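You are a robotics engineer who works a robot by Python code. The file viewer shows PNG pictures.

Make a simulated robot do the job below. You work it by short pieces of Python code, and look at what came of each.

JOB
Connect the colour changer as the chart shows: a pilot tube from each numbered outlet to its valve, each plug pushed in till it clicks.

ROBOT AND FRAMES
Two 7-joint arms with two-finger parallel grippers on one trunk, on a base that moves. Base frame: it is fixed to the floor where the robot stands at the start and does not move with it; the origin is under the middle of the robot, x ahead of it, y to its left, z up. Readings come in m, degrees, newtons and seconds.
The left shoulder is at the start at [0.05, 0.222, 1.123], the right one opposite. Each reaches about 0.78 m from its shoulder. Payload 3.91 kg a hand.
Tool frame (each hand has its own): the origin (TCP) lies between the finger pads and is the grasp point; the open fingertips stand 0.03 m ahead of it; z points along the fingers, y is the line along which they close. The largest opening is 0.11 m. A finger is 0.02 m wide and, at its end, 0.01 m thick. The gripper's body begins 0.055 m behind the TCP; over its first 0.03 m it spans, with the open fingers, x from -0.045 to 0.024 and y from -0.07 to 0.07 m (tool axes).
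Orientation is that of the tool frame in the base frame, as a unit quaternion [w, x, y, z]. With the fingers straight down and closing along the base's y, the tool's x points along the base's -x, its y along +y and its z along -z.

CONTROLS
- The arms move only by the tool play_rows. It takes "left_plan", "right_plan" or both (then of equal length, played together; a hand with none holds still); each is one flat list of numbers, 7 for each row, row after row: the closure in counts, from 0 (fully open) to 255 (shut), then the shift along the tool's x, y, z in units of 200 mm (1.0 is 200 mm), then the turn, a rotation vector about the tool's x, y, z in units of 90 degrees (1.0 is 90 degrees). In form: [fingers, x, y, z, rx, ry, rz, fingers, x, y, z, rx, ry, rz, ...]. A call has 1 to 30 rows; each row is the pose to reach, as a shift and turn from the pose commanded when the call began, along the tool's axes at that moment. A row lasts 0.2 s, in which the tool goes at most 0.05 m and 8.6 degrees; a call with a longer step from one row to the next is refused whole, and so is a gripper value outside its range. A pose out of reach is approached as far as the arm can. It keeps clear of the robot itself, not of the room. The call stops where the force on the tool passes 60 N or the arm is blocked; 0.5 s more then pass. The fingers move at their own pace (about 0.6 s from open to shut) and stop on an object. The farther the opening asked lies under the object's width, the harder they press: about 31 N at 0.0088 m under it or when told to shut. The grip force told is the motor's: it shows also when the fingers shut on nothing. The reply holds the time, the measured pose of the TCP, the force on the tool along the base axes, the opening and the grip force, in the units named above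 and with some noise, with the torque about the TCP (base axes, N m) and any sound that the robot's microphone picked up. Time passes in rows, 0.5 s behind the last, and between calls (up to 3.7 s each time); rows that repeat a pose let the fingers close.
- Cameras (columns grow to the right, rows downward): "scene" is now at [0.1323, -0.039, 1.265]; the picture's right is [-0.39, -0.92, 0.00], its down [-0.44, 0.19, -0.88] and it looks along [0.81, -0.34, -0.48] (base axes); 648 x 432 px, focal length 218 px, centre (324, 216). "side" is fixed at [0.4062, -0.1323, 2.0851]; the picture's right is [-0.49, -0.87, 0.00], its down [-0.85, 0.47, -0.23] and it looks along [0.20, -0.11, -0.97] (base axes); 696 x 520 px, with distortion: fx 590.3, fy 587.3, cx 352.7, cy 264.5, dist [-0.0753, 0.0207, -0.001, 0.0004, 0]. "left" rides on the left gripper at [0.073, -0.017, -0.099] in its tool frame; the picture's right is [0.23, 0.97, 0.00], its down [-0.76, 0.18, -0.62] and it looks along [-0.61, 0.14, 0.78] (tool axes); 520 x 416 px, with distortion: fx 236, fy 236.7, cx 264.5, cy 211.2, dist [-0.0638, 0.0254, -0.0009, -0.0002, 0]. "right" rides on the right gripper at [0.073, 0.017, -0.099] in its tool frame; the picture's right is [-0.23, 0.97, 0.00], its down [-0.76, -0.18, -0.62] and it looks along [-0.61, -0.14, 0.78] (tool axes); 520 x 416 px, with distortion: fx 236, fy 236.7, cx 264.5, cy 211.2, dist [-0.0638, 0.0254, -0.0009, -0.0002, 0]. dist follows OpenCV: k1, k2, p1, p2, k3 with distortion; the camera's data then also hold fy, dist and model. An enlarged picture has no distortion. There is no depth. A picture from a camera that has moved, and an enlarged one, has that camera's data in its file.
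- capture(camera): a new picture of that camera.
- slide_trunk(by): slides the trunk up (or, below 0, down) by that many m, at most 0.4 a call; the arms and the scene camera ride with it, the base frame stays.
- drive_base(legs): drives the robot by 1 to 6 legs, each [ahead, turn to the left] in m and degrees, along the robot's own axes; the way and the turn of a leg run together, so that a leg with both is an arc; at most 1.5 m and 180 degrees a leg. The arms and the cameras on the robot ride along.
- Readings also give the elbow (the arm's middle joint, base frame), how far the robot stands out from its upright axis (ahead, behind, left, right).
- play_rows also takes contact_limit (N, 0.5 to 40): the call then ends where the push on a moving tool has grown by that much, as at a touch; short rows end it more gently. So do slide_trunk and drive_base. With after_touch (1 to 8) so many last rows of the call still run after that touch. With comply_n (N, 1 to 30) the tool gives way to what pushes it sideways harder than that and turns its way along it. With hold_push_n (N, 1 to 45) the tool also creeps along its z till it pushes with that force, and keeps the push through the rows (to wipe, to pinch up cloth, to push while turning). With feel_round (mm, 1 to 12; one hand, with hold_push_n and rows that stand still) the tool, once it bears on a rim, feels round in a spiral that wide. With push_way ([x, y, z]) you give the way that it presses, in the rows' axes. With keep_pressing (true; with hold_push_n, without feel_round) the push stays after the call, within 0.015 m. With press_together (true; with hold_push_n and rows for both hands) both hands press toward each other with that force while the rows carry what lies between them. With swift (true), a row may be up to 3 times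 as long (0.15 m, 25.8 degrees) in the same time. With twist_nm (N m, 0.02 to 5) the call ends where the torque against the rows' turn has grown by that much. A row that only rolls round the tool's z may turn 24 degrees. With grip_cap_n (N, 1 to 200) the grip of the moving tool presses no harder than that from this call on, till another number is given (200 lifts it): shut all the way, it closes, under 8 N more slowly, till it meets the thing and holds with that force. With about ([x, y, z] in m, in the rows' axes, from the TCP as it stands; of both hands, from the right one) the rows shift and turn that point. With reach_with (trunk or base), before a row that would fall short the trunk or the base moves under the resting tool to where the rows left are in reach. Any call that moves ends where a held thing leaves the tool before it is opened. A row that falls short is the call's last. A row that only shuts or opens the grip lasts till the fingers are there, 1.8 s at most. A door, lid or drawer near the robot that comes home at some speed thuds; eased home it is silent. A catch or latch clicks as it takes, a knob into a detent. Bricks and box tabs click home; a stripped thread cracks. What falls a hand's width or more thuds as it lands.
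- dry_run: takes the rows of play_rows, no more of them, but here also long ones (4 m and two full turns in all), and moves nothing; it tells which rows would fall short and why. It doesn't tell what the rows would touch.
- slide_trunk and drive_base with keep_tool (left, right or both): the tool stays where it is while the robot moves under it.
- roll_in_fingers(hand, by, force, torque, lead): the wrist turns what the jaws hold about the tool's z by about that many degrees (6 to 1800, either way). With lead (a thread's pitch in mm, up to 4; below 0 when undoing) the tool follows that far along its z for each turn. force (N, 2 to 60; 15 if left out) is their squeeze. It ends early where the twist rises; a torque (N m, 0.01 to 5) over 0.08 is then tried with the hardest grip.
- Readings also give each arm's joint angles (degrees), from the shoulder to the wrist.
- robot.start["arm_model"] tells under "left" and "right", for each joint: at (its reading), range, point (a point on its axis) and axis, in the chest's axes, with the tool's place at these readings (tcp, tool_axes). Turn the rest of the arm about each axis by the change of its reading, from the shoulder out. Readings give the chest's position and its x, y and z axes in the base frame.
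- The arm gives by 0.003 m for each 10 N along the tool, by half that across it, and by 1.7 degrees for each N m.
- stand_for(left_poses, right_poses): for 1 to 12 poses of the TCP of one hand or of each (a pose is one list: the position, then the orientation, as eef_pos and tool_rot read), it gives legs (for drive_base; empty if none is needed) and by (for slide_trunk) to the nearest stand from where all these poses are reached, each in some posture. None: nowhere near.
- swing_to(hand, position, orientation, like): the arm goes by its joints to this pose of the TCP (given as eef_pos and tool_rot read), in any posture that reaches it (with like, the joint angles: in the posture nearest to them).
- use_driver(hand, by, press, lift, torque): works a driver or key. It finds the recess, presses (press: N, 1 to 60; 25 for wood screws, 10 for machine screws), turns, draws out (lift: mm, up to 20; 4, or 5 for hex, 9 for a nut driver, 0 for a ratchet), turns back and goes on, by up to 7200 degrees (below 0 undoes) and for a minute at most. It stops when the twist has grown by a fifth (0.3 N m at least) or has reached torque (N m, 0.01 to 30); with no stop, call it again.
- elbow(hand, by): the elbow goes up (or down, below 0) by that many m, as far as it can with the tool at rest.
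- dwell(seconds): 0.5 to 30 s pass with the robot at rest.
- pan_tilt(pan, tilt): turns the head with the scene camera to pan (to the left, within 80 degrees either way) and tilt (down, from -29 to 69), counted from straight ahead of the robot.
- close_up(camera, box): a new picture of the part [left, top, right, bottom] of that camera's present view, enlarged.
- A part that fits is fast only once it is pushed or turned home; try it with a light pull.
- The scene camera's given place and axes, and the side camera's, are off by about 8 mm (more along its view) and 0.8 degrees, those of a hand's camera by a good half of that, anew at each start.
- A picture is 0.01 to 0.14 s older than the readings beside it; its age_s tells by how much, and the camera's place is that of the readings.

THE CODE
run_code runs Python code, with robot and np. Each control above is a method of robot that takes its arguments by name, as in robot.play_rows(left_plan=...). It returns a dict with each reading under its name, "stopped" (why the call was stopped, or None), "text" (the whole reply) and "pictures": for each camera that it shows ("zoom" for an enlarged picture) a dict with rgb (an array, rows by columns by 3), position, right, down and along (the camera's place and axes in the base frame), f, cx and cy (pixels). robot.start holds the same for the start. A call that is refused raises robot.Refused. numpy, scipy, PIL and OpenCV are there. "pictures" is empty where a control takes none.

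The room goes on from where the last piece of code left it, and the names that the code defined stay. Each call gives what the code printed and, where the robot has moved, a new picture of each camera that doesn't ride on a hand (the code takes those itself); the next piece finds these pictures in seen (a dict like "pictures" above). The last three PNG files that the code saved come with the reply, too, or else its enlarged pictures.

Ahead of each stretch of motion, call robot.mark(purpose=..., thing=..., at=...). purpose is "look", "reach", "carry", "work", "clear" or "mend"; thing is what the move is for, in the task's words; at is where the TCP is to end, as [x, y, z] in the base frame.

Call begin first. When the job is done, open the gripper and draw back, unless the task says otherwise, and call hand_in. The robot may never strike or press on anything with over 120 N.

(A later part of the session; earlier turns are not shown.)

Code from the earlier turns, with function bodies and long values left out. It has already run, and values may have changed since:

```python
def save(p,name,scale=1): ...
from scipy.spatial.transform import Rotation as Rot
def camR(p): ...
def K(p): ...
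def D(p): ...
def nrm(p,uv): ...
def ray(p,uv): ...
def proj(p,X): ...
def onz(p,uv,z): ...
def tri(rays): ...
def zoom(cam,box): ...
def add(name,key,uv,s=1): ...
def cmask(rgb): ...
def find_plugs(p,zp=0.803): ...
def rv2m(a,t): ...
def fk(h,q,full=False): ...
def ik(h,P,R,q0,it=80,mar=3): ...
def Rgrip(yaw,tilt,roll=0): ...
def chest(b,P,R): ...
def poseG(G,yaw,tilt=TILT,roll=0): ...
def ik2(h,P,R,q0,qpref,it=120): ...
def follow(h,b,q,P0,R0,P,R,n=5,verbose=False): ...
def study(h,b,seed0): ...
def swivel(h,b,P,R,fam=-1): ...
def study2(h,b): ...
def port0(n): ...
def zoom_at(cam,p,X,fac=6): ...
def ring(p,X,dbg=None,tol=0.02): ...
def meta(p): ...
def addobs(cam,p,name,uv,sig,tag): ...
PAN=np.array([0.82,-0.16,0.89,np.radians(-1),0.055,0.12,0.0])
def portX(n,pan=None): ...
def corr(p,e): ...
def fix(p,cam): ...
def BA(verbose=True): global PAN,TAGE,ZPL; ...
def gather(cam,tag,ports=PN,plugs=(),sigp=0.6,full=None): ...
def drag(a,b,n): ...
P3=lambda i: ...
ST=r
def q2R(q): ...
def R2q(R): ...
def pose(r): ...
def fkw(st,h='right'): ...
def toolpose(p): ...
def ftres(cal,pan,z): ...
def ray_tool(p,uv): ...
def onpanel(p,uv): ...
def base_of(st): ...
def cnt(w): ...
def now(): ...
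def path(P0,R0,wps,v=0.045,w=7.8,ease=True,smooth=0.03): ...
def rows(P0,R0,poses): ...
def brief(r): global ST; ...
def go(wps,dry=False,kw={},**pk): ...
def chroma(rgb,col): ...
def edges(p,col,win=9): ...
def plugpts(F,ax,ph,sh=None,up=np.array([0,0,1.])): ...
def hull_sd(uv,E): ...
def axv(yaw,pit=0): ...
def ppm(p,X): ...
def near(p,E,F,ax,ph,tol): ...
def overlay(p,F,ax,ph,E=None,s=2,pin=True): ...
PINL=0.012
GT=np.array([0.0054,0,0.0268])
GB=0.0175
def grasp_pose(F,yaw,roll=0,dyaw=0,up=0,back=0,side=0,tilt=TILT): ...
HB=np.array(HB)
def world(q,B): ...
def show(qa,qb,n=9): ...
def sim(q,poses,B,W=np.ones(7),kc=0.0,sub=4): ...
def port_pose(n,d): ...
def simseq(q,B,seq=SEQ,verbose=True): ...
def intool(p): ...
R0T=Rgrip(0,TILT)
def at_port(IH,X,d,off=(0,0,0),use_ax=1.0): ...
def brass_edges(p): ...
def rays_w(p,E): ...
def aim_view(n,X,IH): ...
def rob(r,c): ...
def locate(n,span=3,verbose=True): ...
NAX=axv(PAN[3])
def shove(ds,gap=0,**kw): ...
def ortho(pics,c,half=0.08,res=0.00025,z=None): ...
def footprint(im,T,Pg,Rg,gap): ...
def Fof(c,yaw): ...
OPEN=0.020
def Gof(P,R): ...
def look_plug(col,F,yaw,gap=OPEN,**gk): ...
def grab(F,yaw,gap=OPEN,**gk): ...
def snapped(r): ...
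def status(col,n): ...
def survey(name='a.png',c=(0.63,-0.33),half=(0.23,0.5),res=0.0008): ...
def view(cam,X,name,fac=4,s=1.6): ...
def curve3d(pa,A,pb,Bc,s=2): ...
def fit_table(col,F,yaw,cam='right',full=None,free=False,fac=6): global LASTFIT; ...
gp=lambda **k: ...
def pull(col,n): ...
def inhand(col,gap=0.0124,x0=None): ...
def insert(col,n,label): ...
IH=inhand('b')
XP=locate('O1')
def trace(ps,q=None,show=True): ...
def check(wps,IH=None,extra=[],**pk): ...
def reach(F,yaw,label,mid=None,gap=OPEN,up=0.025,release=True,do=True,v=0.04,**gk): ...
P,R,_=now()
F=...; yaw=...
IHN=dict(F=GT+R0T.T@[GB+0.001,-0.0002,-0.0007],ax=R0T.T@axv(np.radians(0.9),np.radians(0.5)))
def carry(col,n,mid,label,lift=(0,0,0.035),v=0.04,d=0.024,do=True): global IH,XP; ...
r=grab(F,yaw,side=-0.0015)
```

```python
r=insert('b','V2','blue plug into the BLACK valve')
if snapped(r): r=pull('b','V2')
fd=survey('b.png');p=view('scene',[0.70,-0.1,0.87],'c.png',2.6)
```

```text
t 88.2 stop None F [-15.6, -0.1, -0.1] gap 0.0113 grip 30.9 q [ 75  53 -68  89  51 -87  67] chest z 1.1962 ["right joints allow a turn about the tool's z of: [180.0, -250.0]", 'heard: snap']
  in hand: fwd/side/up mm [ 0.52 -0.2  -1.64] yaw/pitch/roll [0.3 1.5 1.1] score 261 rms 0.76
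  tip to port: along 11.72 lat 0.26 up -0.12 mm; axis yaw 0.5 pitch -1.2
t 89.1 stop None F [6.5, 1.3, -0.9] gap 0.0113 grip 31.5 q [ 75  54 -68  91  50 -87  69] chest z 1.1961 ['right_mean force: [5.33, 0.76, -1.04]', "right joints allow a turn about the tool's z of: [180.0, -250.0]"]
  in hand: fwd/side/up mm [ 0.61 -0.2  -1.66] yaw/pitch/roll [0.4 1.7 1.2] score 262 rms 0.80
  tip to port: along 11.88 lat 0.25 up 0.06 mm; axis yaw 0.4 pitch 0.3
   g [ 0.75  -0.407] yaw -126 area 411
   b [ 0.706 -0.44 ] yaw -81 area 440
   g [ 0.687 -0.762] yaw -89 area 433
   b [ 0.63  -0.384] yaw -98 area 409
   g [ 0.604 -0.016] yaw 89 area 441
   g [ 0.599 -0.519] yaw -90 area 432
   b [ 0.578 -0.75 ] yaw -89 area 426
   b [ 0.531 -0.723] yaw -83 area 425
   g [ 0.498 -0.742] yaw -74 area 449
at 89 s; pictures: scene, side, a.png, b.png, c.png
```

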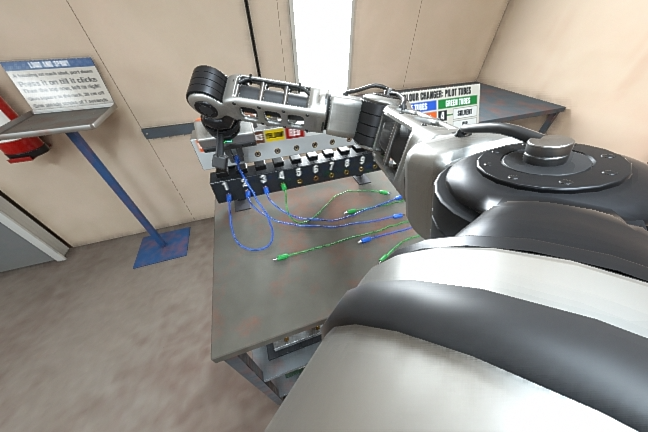

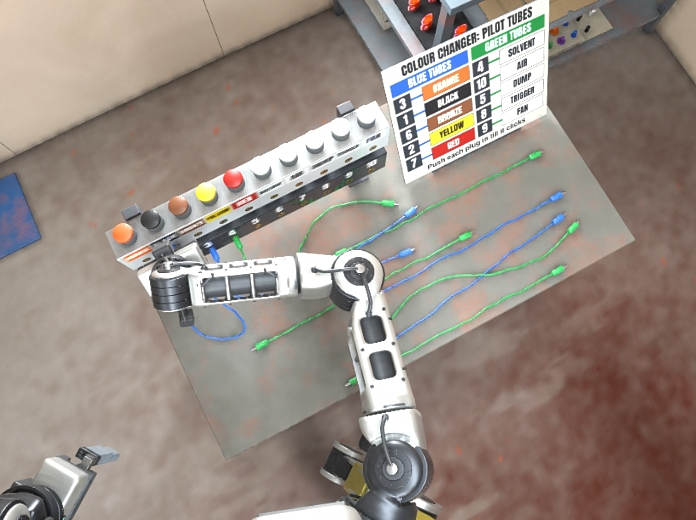

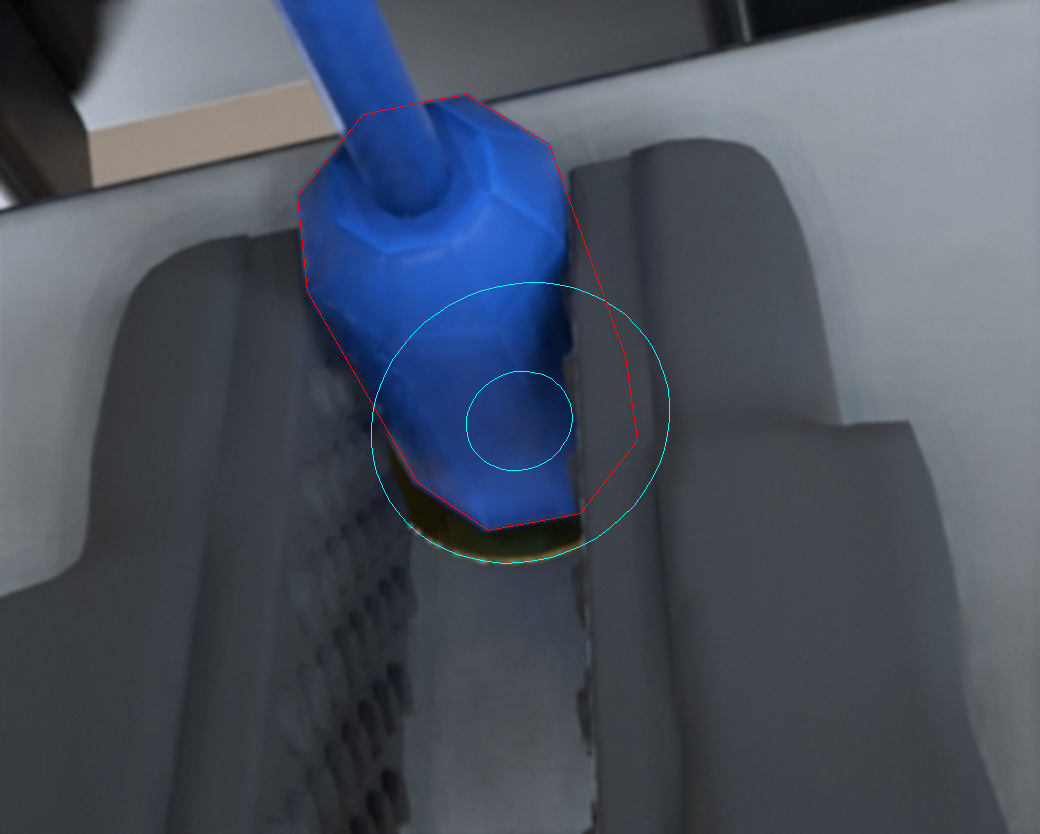

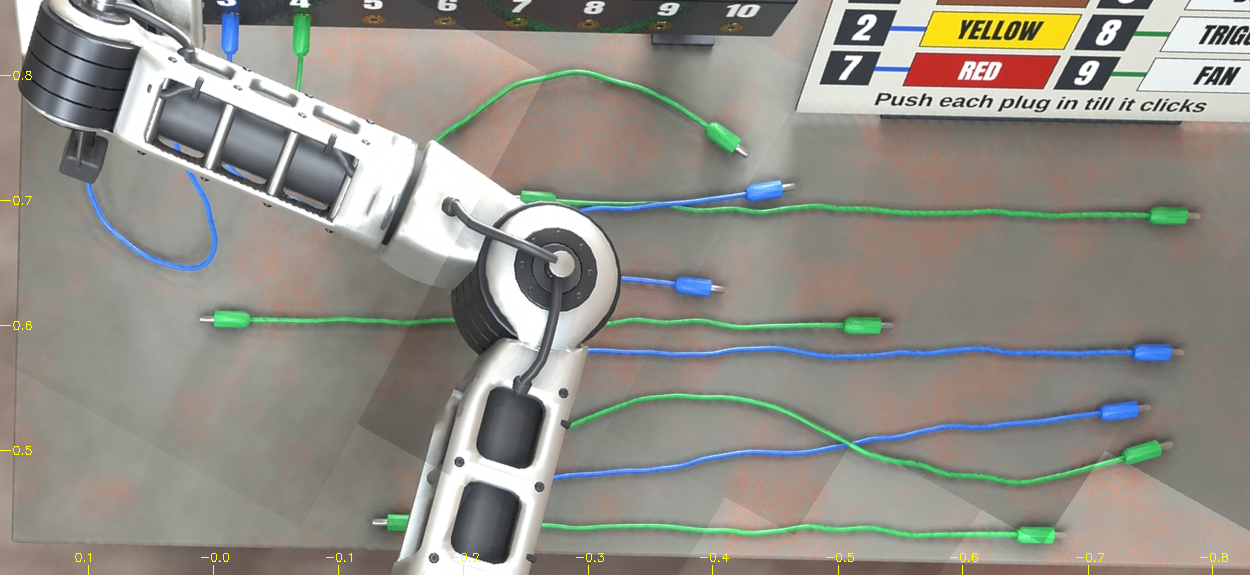

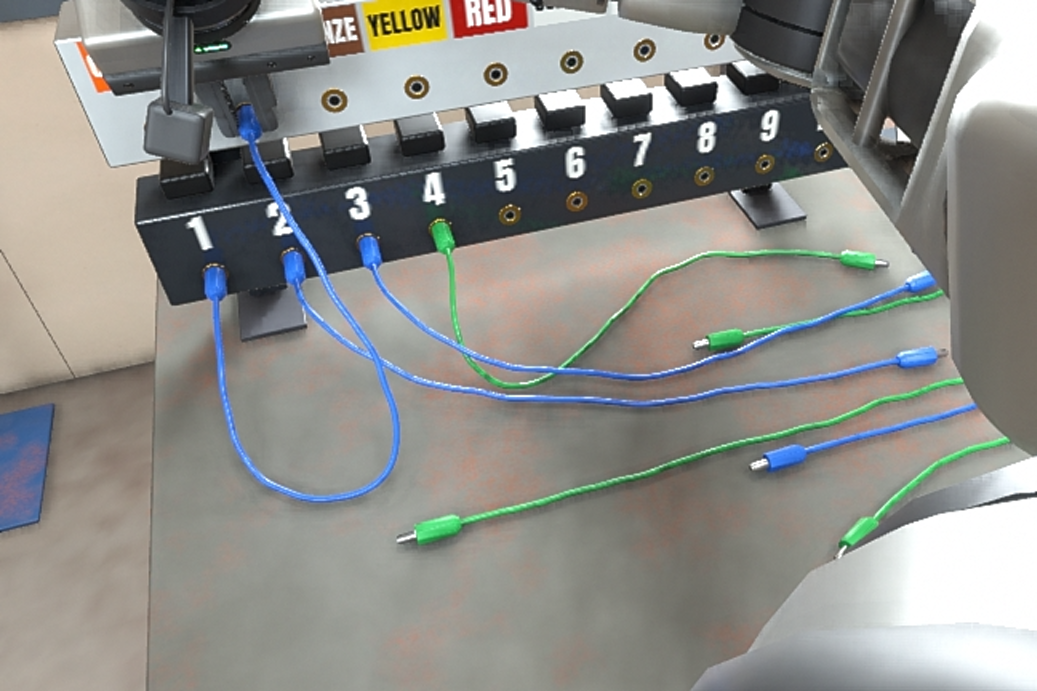

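```python
F,yaw,im=fit_table('b',Fof([0.706,-0.44],-81),-81,cam='side',free=True)
r=reach(F,yaw,'free plug of the blue tube from outlet 3 (for ORANGE)',mid=[([0.715,-0.15,1.01],-30),([0.705,-0.38,0.90],-70)])
if r: F,yaw=look_plug('b',F,yaw)
```

```text
fit side F [ 0.7078 -0.4539  0.8249] yaw -81.5 pitch 0.1 roll -3.4 n 132 rms 0.77
  check rows 17 clear [ 9 24 37 47 56 66 76 79 78 78 73 68 64 60 56 53 52] zmin 0.845 elbow zmin 1.15 q end [ 43  90 -83  79  61 -65 123] max step 7 | every row is in reach
t 90.5 stop None F [0.6, -0.1, 0.4] gap 0.0206 grip 0.1 q [ 74  54 -68  91  50 -87  68] chest z 1.1951 ['right_mean force: [-0.25, -0.2, -0.61]', "right joints allow a turn about the tool's z of: [180.0, -250.0]"]
t 94.4 stop None F [0.5, 0.9, -0.9] gap 0.0206 grip 0.0 q [ 49  94 -84  83  61 -69 120] chest z 1.1936 ["right joints allow a turn about the tool's z of: [50.0, -290.0]"]
   err mm [-2.4 -1.9  3.6] [-0.33  0.62  0.08] elbow [0.4584, -0.3856, 1.1955]
  fit right F [ 0.7075 -0.4551  0.8261] yaw -81.0 pitch -0.2 roll 0.2 n 509 rms 0.61
at 94 s; pictures: scene, side, a.png, b.png
```

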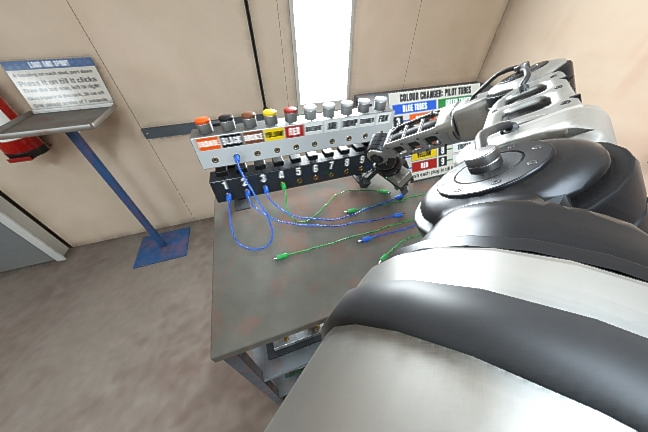

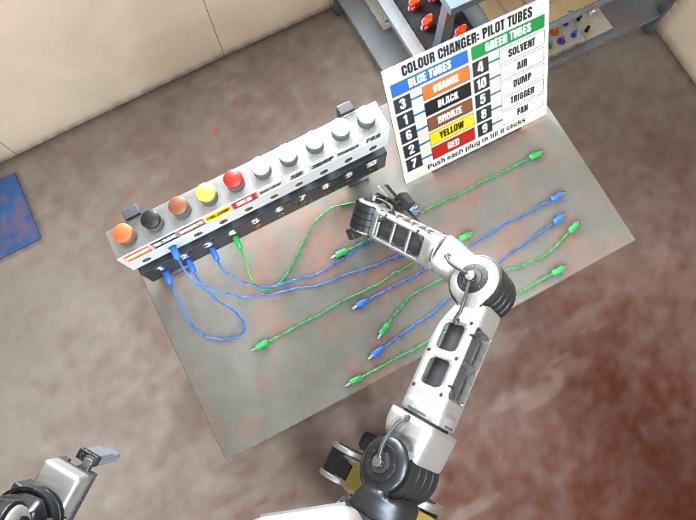

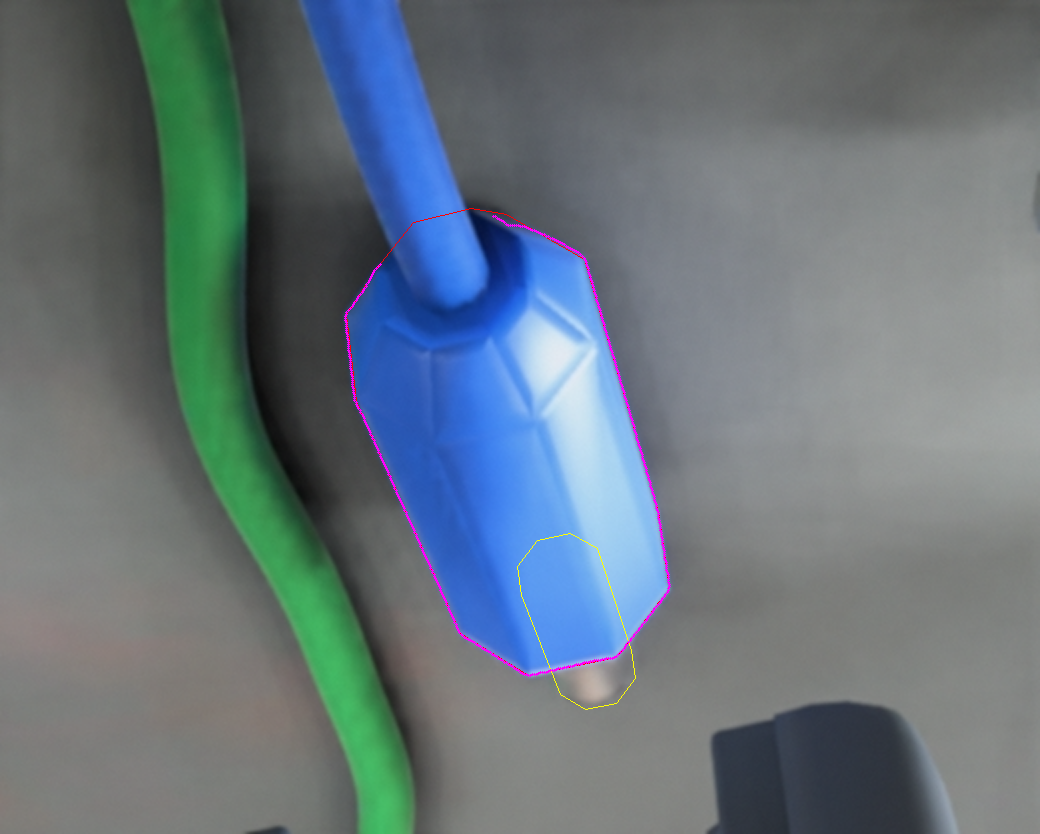

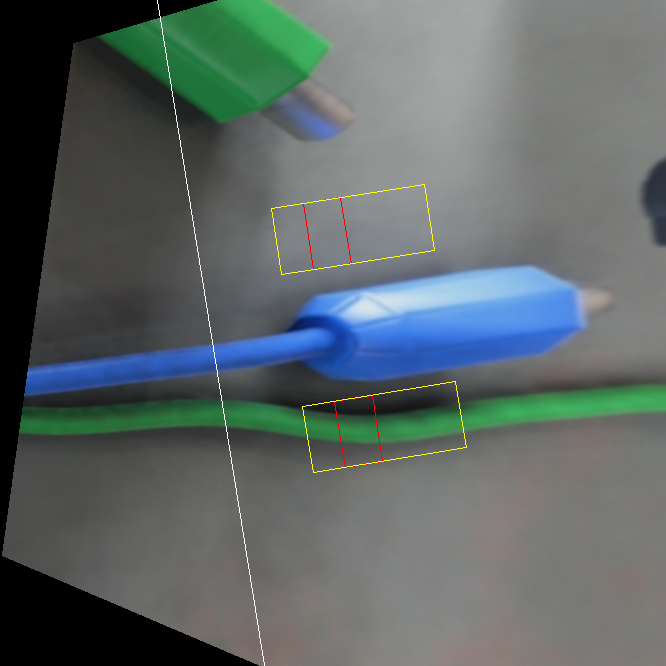

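```python
Pg,Rg=grasp_pose(F,yaw,up=0.002,roll=-4);print([(Pg+Rg@[.01,y,.03]).round(4) for y in(-.0147,-.0062,.0062,.02)],F[2]-0.0062)
r=grab(F,yaw,up=0.002,roll=-4)
ok=carry('b','V1',[([0.68,-0.22,0.99],-50),([0.70,0.0,1.03],-15),([0.745,0.08,1.012],-3)],'blue tube from outlet 3 to the ORANGE valve',lift=(0.0,0.01,0.045))
```

```text
[array([ 0.6896, -0.4383,  0.8239]), array([ 0.6979, -0.4369,  0.8233]), array([ 0.7102, -0.435 ,  0.8224]), array([ 0.7238, -0.4328,  0.8215])] 0.8199291861548704
t 96.2 stop None F [-0.5, -0.1, 0.6] gap 0.0115 grip 30.7 q [ 47  89 -85  77  62 -68 118] chest z 1.1936 ['right_mean force: [-0.09, 0.12, 0.53]', "right joints allow a turn about the tool's z of: [50.0, -290.0]"]
  in hand: fwd/side/up mm [ 2.66 -0.31 -2.65] yaw/pitch/roll [ 0.3  0.7 -0.8] score 210 rms 1.21
  check rows 18 clear [ 48  49  55  64  74  83  93 104 107 105 103  99  95  86  68  47  23  11] zmin 0.858 elbow zmin 1.13 q end [ 73  42 -63  82  42 -91  68] max step 8 | every row is in reach
t 100.3 stop None F [-0.1, 0.3, -0.2] gap 0.0115 grip 30.8 q [ 76  45 -71  89  46 -91  75] chest z 1.1959 ["right joints allow a turn about the tool's z of: [160.0, -260.0]"]
   rows 18 err mm [ 1.8  0.  -2.9] deg [-0.49  0.37  0.11]
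  in hand: fwd/side/up mm [ 2.68 -0.28 -2.81] yaw/pitch/roll [ 0.1  3.  -0.6] score 239 rms 0.90
  port V1 offset mm [ 1.92 -1.98 -0.17] pts [('V1', 141, 0.11), ('V2', 233, 0.07), ('V3', 308, 0.05), ('V4', 286, 0.1)]
  tip to port: along -9.65 lat 0.64 up -3.69 mm; axis yaw -0.6 pitch 2.2
at 100 s; pictures: scene, side, c.png, a.png, b.png
```

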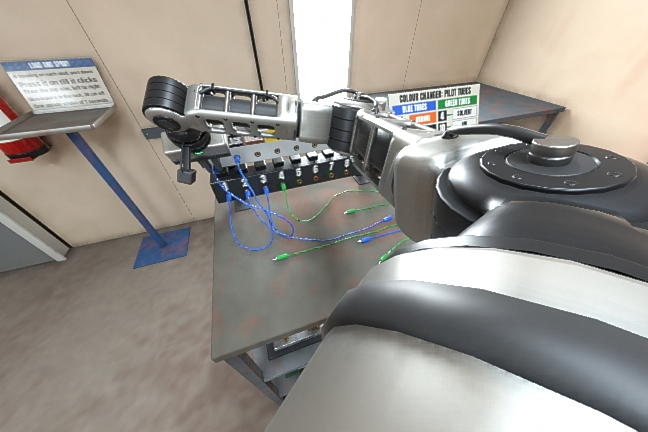

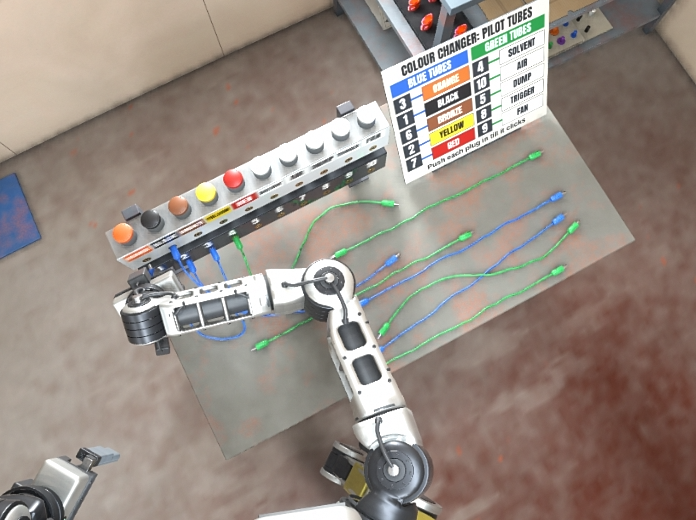

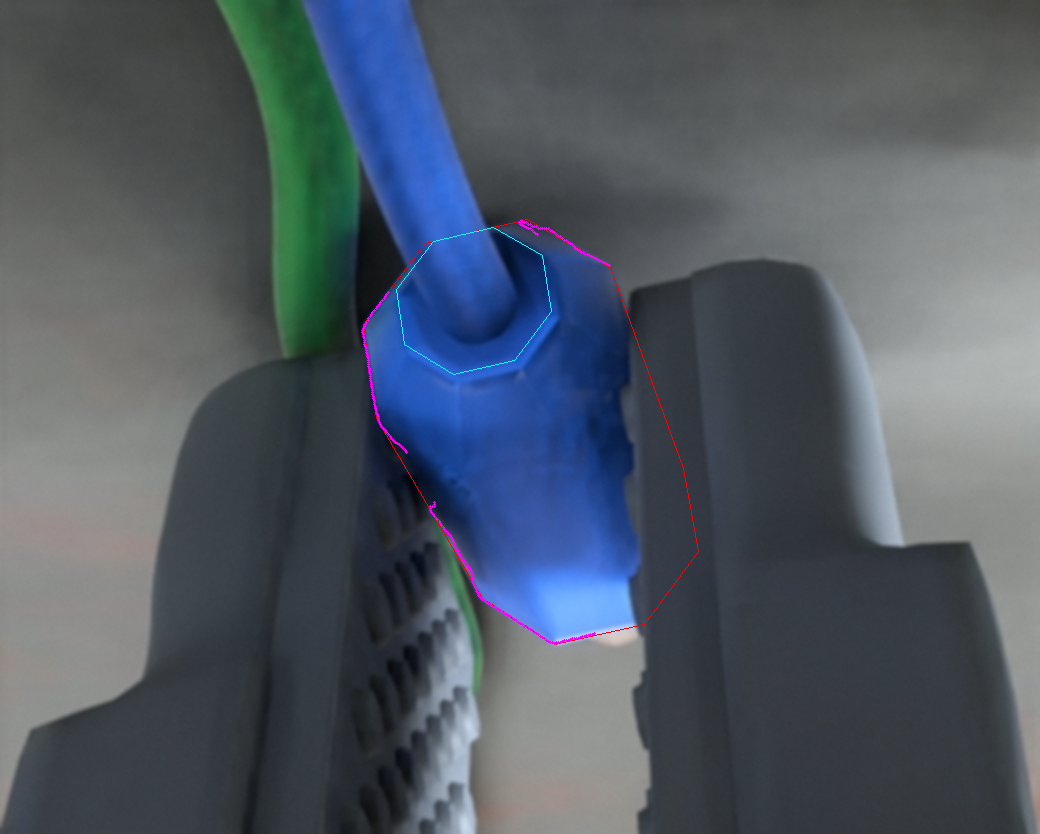

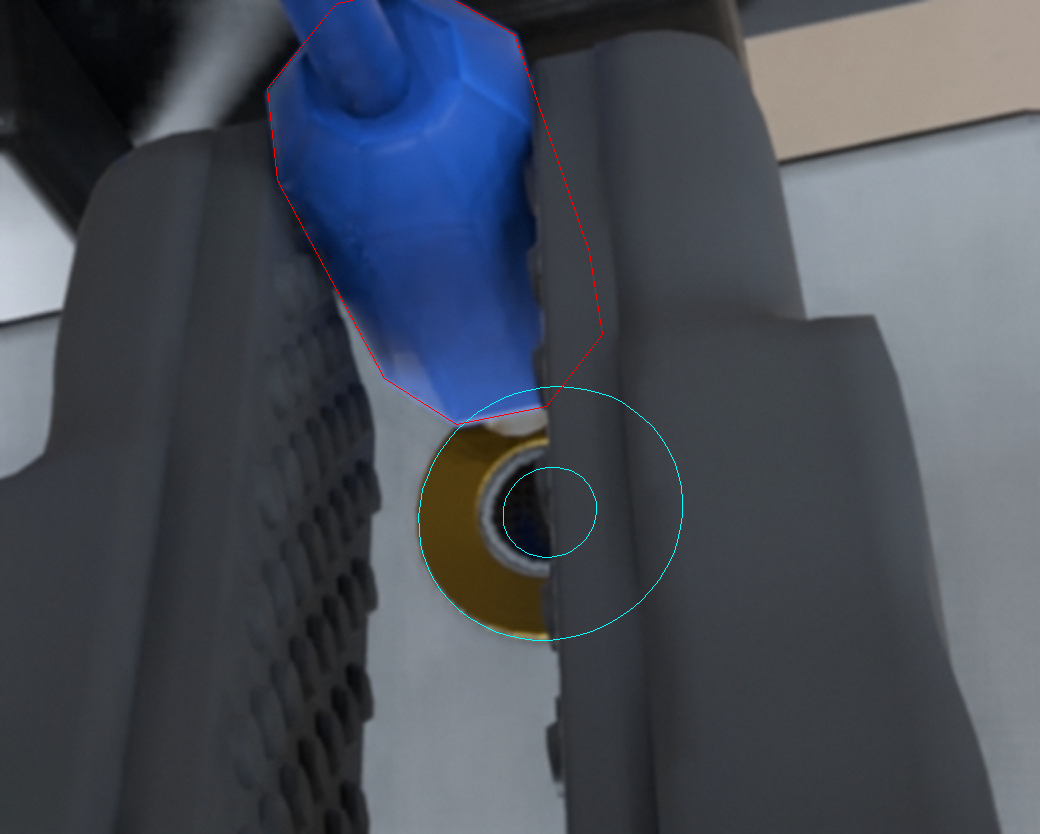

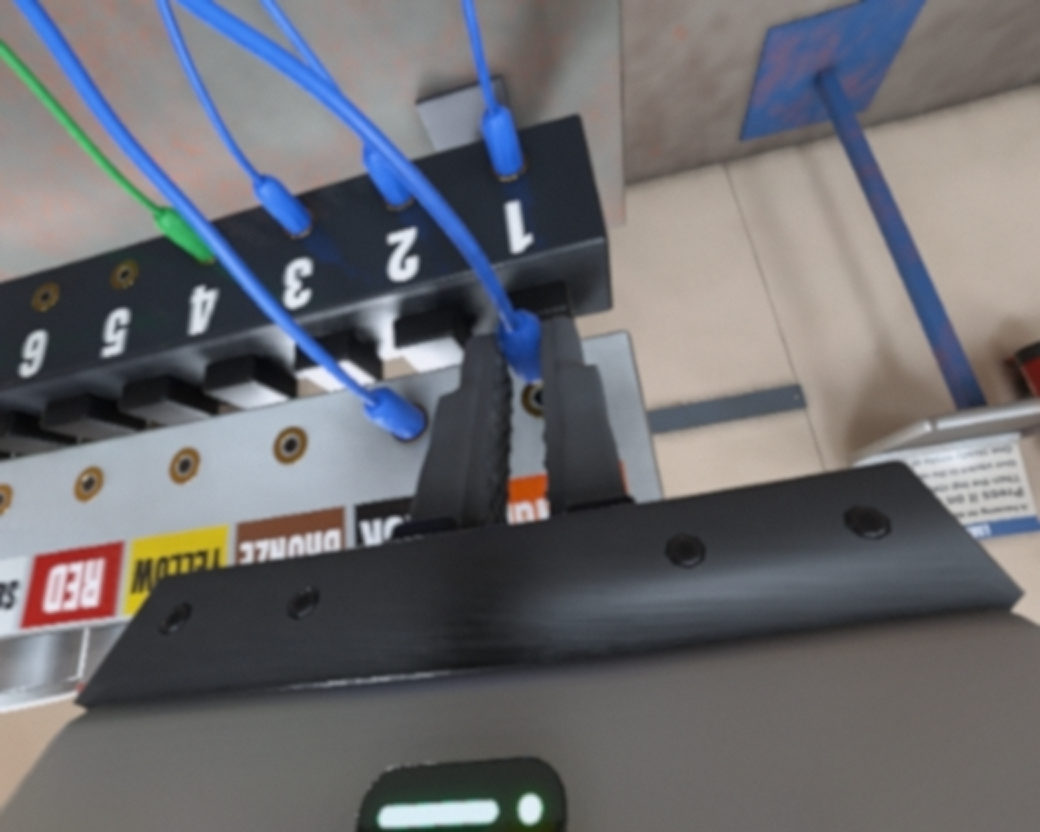

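```python
r=insert('b','V1','blue plug into the ORANGE valve')
if snapped(r): r=pull('b','V1')
fd=survey('b.png');p=view('scene',[0.70,-0.1,0.87],'c.png',2.6)
```

```text
t 102.6 stop None F [-16.1, -1.5, -2.8] gap 0.0115 grip 30.9 q [ 78  43 -69  81  50 -89  68] chest z 1.1954 ["right joints allow a turn about the tool's z of: [170.0, -250.0]", 'heard: snap']
  in hand: fwd/side/up mm [ 2.61 -0.24 -2.74] yaw/pitch/roll [ 0.3  2.2 -0.6] score 233 rms 1.25
  tip to port: along 11.97 lat 0.10 up -0.22 mm; axis yaw 0.1 pitch -1.7
t 103.5 stop None F [6.7, 1.4, -2.1] gap 0.0115 grip 30.7 q [ 77  44 -69  83  48 -89  70] chest z 1.1963 ['right_mean force: [5.56, 0.95, -2.85]', "right joints allow a turn about the tool's z of: [170.0, -250.0]"]
  in hand: fwd/side/up mm [ 3.01 -0.28 -2.95] yaw/pitch/roll [ 0.4  2.6 -0.4] score 239 rms 1.03
  tip to port: along 12.24 lat 0.14 up -0.06 mm; axis yaw 0.1 pitch 0.2
   g [ 0.75  -0.407] yaw -126 area 411
   g [ 0.699 -0.26 ] yaw 87 area 394
   g [ 0.687 -0.762] yaw -89 area 436
   b [ 0.63  -0.347] yaw -80 area 393
   g [ 0.604 -0.016] yaw 89 area 439
   g [ 0.599 -0.519] yaw -90 area 432
   b [ 0.579 -0.249] yaw 91 area 344
   b [ 0.578 -0.75 ] yaw -89 area 425
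   b [ 0.531 -0.723] yaw -83 area 427
   g [ 0.507 -0.261] yaw 115 area 426
   g [ 0.498 -0.742] yaw -74 area 451
   g [ 0.432 -0.656] yaw -90 area 468
at 104 s; pictures: scene, side, a.png, b.png, c.png
```

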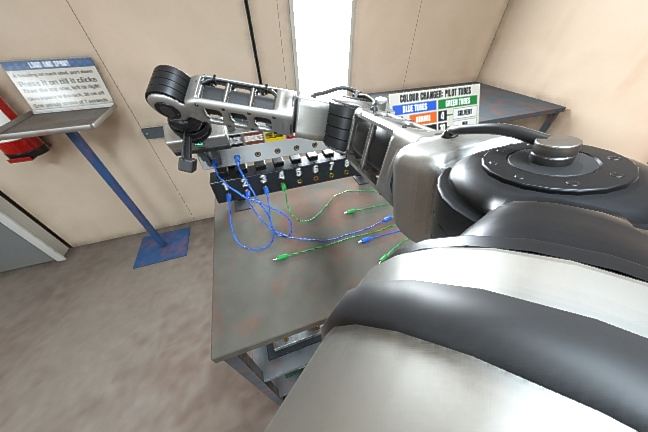

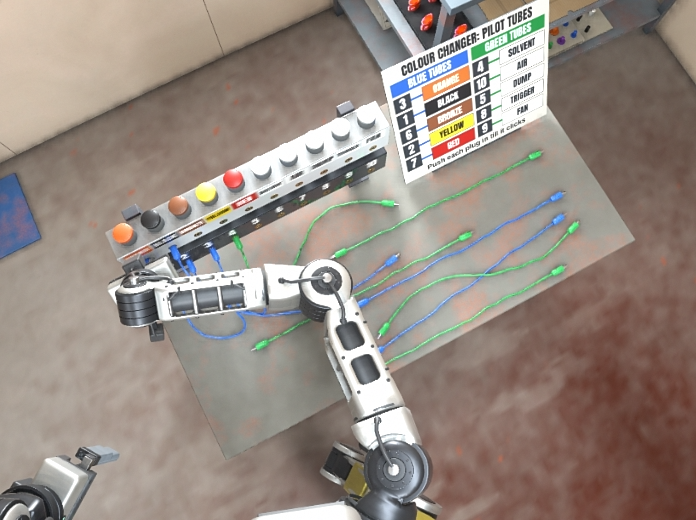

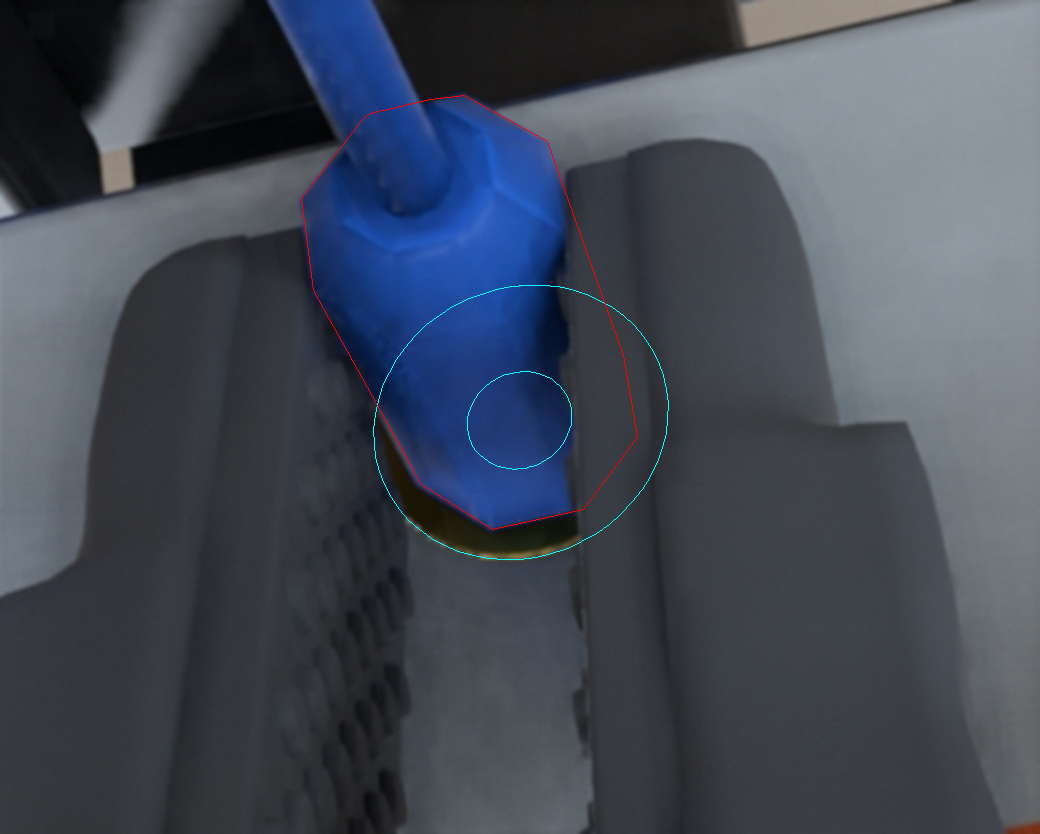

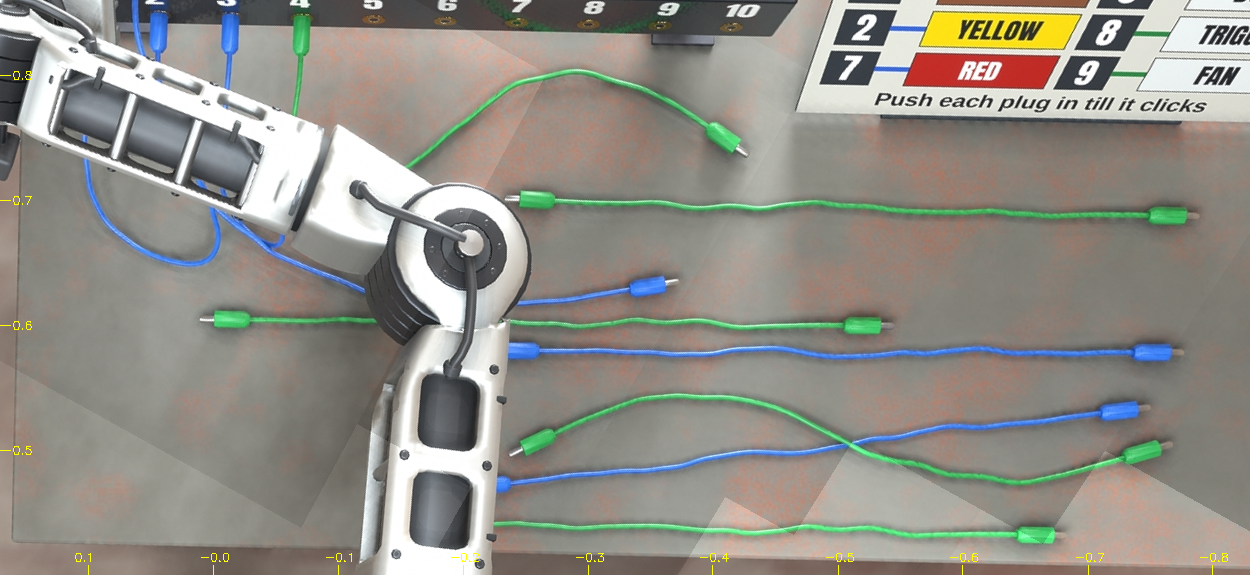

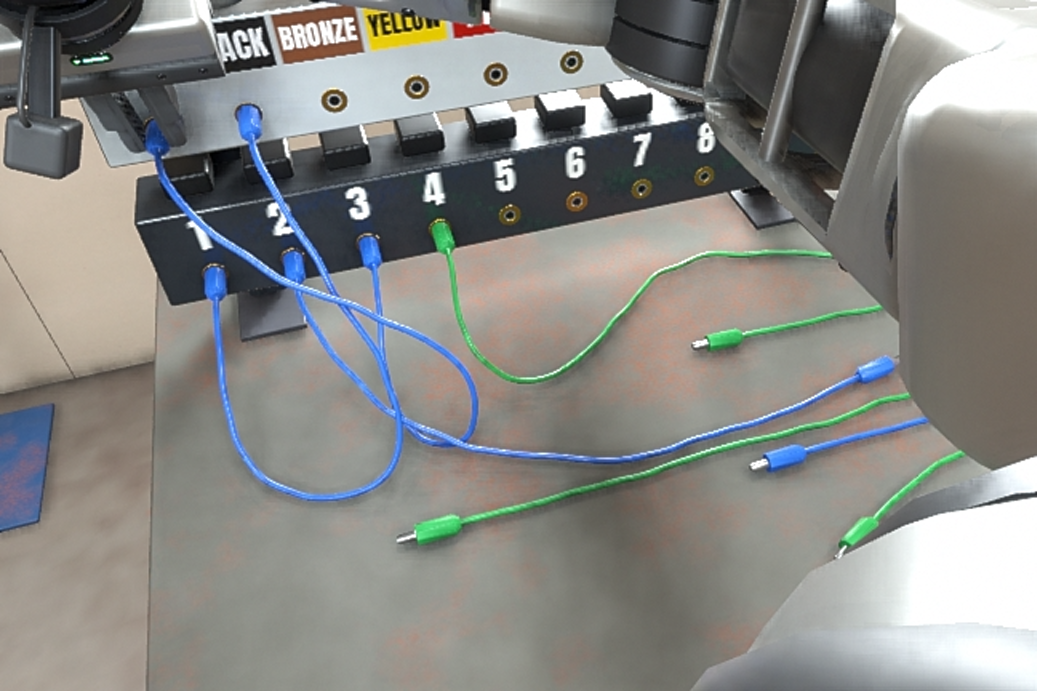

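```python
F,yaw,im=fit_table('g',Fof([0.699,-0.26],87),87,cam='scene',free=True)
for mid in ([([0.72,-0.08,1.02],30),([0.70,-0.22,0.92],70)],[([0.72,-0.15,1.02],15),([0.70,-0.25,0.93],55)],[([0.72,-0.03,1.03],45),([0.70,-0.2,0.94],85)]):
    r=reach(F,yaw,'',mid=mid,do=False)
P,R,_=now();t=trace(path(P,R,[(P-NAX*0.028+[0,0,0.032],R,0),(*poseG([0.72,-0.08,1.02],30),0),(*poseG([0.70,-0.22,0.92],70),0),(*grasp_pose(F,yaw),0)],v=0.04))
```

```text
fit scene F [ 0.6995 -0.2461  0.8249] yaw 88.3 pitch 0.2 roll 0.1 n 108 rms 0.34
  check rows 16 clear [11 27 39 47 56 65 74 76 78 74 71 68 65 61 59 58] zmin 0.845 elbow zmin 1.15 q end [  62   90 -106   66  155  -56 -112] max step 23 | every row is in reach
  check rows 19 clear [12 28 38 46 53 60 68 75 78 79 81 83 80 76 70 65 61 59 58] zmin 0.845 elbow zmin 1.15 q end [  72   90 -116   66  154  -56 -112] max step 23 | every row is in reach
  check rows 17 clear [12 28 37 43 50 57 64 72 68 65 62 60 59 59 58 58 58] zmin 0.845 elbow zmin 1.15 q end [  52   90  -96   66  155  -56 -112] max step 22 | every row is in reach
     [ 77  45 -69  85  49 -91  71] [ 0.58 -0.18  1.15] 0.000
     [ 78  46 -67  90  50 -94  72] [ 0.58 -0.18  1.16] 0.000
     [ 76  54 -66  99  52 -92  68] [ 0.57 -0.22  1.16] 0.000
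     [ 72  63 -64 107  56 -87  63] [ 0.55 -0.27  1.16] 0.000
     [ 69  74 -62 113  60 -79  56] [ 0.53 -0.31  1.17] 0.000
     [ 66  84 -62 118  65 -69  47] [ 0.49 -0.36  1.19] 0.000
     [ 63  94 -64 120  72 -59  35] [ 0.46 -0.38  1.21] 0.000
     [ 60 100 -67 118  80 -48  20] [ 0.43 -0.4   1.22] 0.000
     [ 58 104 -71 114  92 -41  -1] [ 0.42 -0.41  1.23] 0.000
     [ 59 106 -77 109 106 -38 -23] [ 0.41 -0.41  1.23] 0.000
     [ 62 107 -83 103 120 -40 -46] [ 0.41 -0.41  1.23] 0.000
     [ 64 106 -89  96 130 -45 -65] [ 0.41 -0.41  1.22] 0.000
     [ 66 102 -96  88 137 -48 -81] [ 0.42 -0.41  1.21] 0.000
     [  66   97 -102   78  146  -52  -97] [ 0.44 -0.39  1.2 ] 0.000
     [  64   93 -105   71  151  -54 -107] [ 0.46 -0.38  1.19] 0.000
     [  63   90 -107   66  155  -56 -112] [ 0.47 -0.38  1.18] 0.000
at 104 s; pictures: scene, side, 978_zoom.png
```

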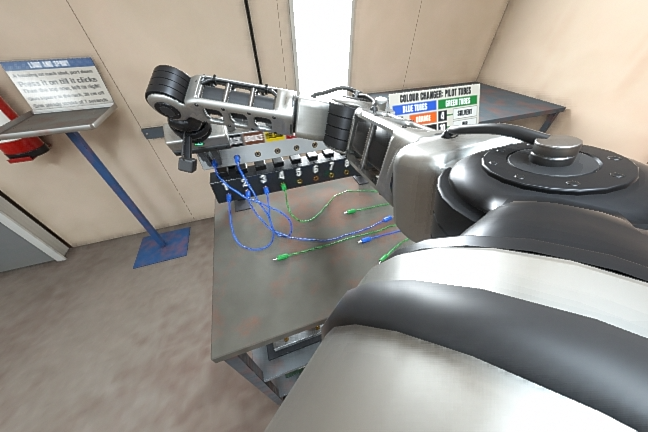

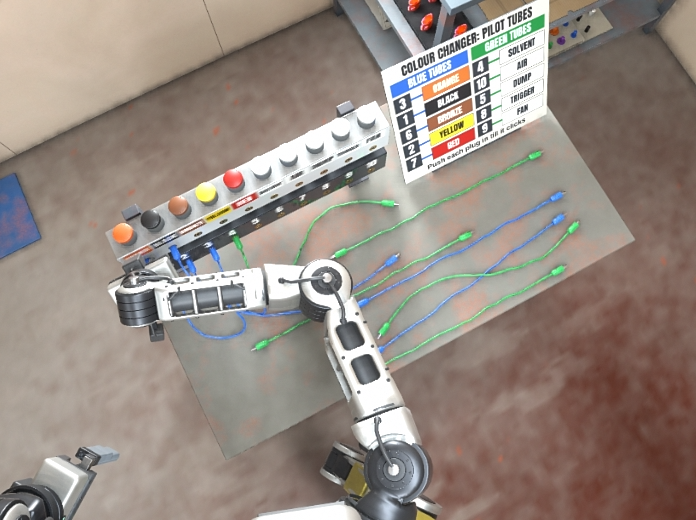

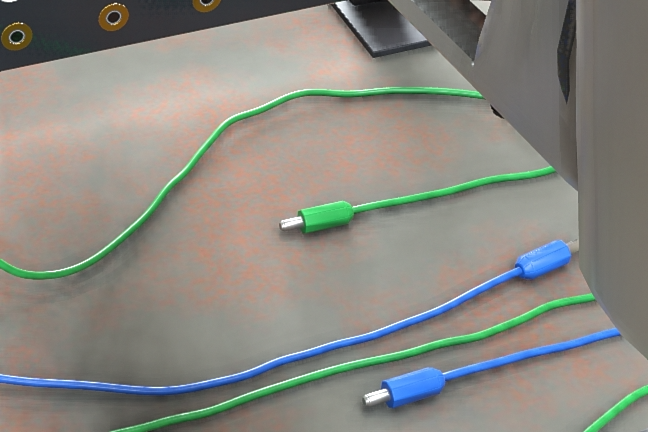

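```python
r=reach(F,yaw,'green pilot tube, left plug (for outlet 5)',mid=[([0.72,-0.06,1.025],35),([0.70,-0.215,0.93],75)])
if r: F,yaw=look_plug('g',F,yaw)
```

```text
check rows 16 clear [12 27 38 46 55 64 73 76 73 70 67 65 63 60 58 58] zmin 0.845 elbow zmin 1.15 q end [  59   90 -103   66  155  -56 -112] max step 22 | every row is in reach
t 105.0 stop None F [0.0, 0.7, 0.2] gap 0.0205 grip 0.1 q [ 77  44 -69  83  48 -89  70] chest z 1.1959 ['right_mean force: [-0.2, -0.24, 0.25]', "right joints allow a turn about the tool's z of: [170.0, -250.0]"]
t 108.6 stop None F [-0.1, 0.5, 0.4] gap 0.0205 grip 0.2 q [  66   94 -105   70  149  -59 -107] chest z 1.1975 ["right joints allow a turn about the tool's z of: [280.0, -60.0]"]
   err mm [-3.5 -1.7 -0.1] [0.15 0.45 0.04] elbow [0.4524, -0.3865, 1.1935]
  fit right F [ 0.6991 -0.2462  0.8246] yaw 86.9 pitch 0.1 roll -1.0 n 496 rms 0.38
at 109 s; pictures: scene, side, a.png, b.png
```

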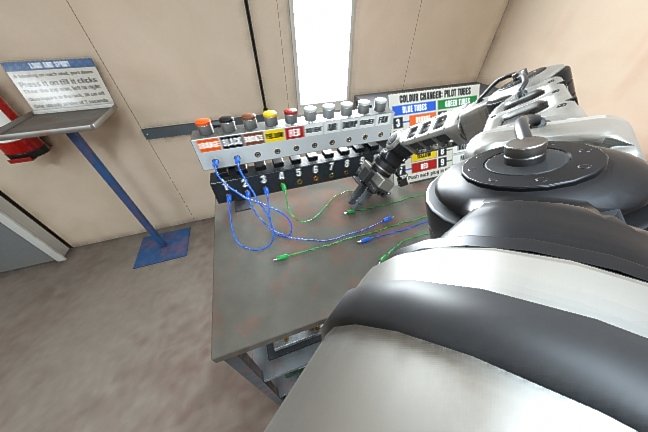

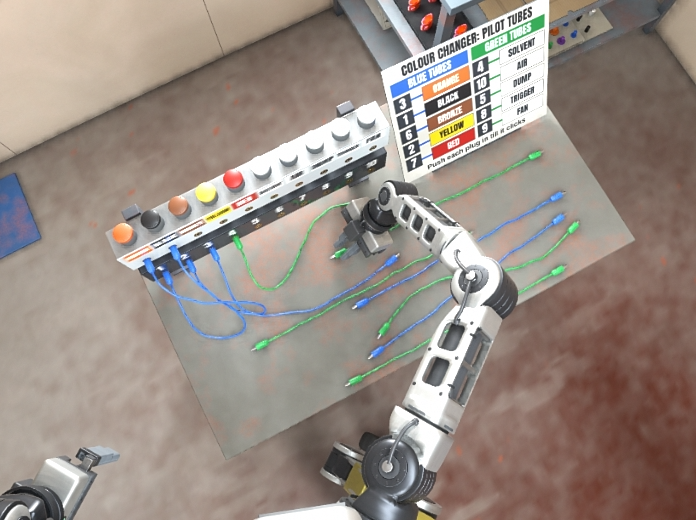

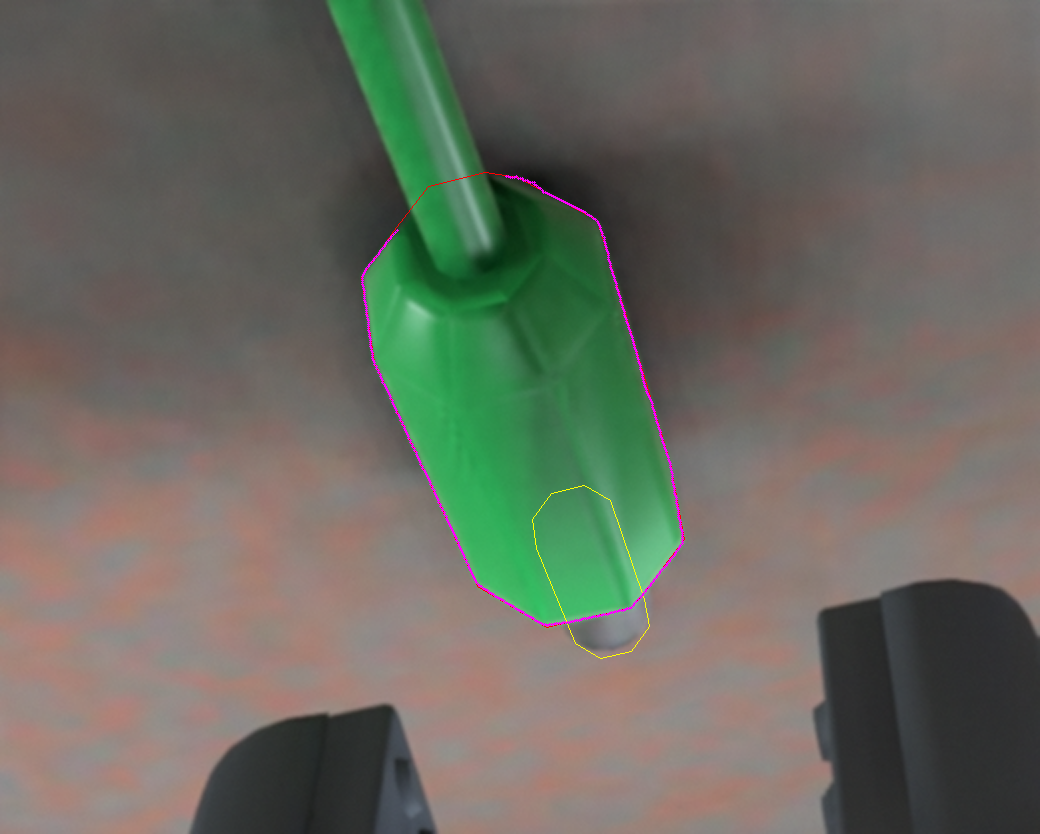

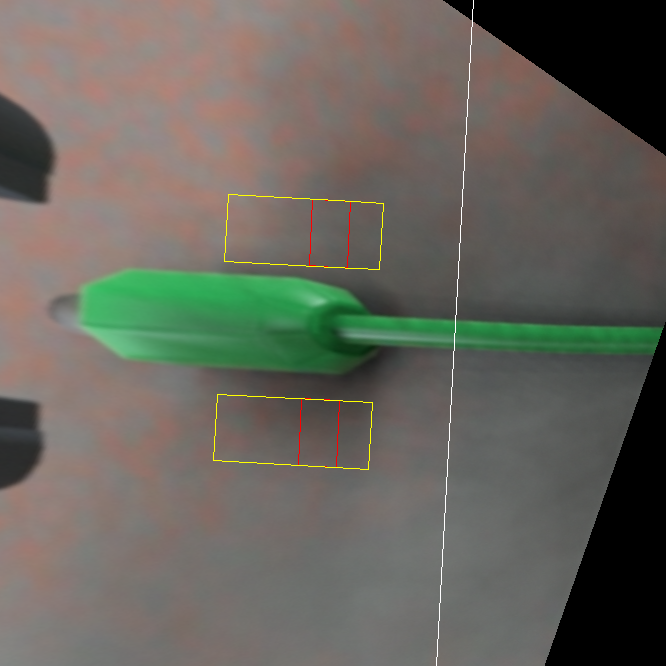

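```python
r=grab(F,yaw)
ok=carry('g','O5',[([0.705,-0.17,0.89],45),([0.75,-0.133,0.896],10)],'green pilot tube plug to outlet 5',lift=(0,0.012,0.03))
```

```text
t 110.4 stop None F [-1.0, 0.1, -0.5] gap 0.0113 grip 31.2 q [  64   91 -108   68  154  -55 -111] chest z 1.1975 ['right_mean force: [-0.05, -0.3, -0.17]', "right joints allow a turn about the tool's z of: [280.0, -60.0]"]
  in hand: fwd/side/up mm [ 0.54 -0.43 -0.56] yaw/pitch/roll [1.4 2.  0.3] score 217 rms 1.26
  check rows 15 clear [59 60 62 65 70 75 81 82 74 64 53 43 28 16 11] zmin 0.848 elbow zmin 1.15 q end [ 54  77 -71  96  47 -58  69] max step 28 | every row is in reach
t 113.9 stop None F [0.0, 0.0, -0.1] gap 0.0114 grip 30.8 q [ 58  81 -78 104  45 -60  75] chest z 1.1961 ["right joints allow a turn about the tool's z of: [100.0, -250.0]"]
   rows 15 err mm [0.2 0.6 0.6] deg [-0.11 -0.1  -0.03]
  in hand: fwd/side/up mm [ 0.18 -0.37 -0.57] yaw/pitch/roll [1.4 1.6 1.4] score 203 rms 1.17
  port O5 offset mm [ 1.35 -2.33 -0.11] pts [('O2', 307, 0.17), ('O3', 284, 0.11), ('O4', 268, 0.08), ('O5', 130, 0.06), ('O6', 339, 0.05), ('O7', 310, 0.08), ('O8', 288, 0.12)]
  tip to port: along -12.97 lat 2.24 up 1.64 mm; axis yaw 0.5 pitch 1.2
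at 114 s; pictures: scene, side, c.png, a.png, b.png
```

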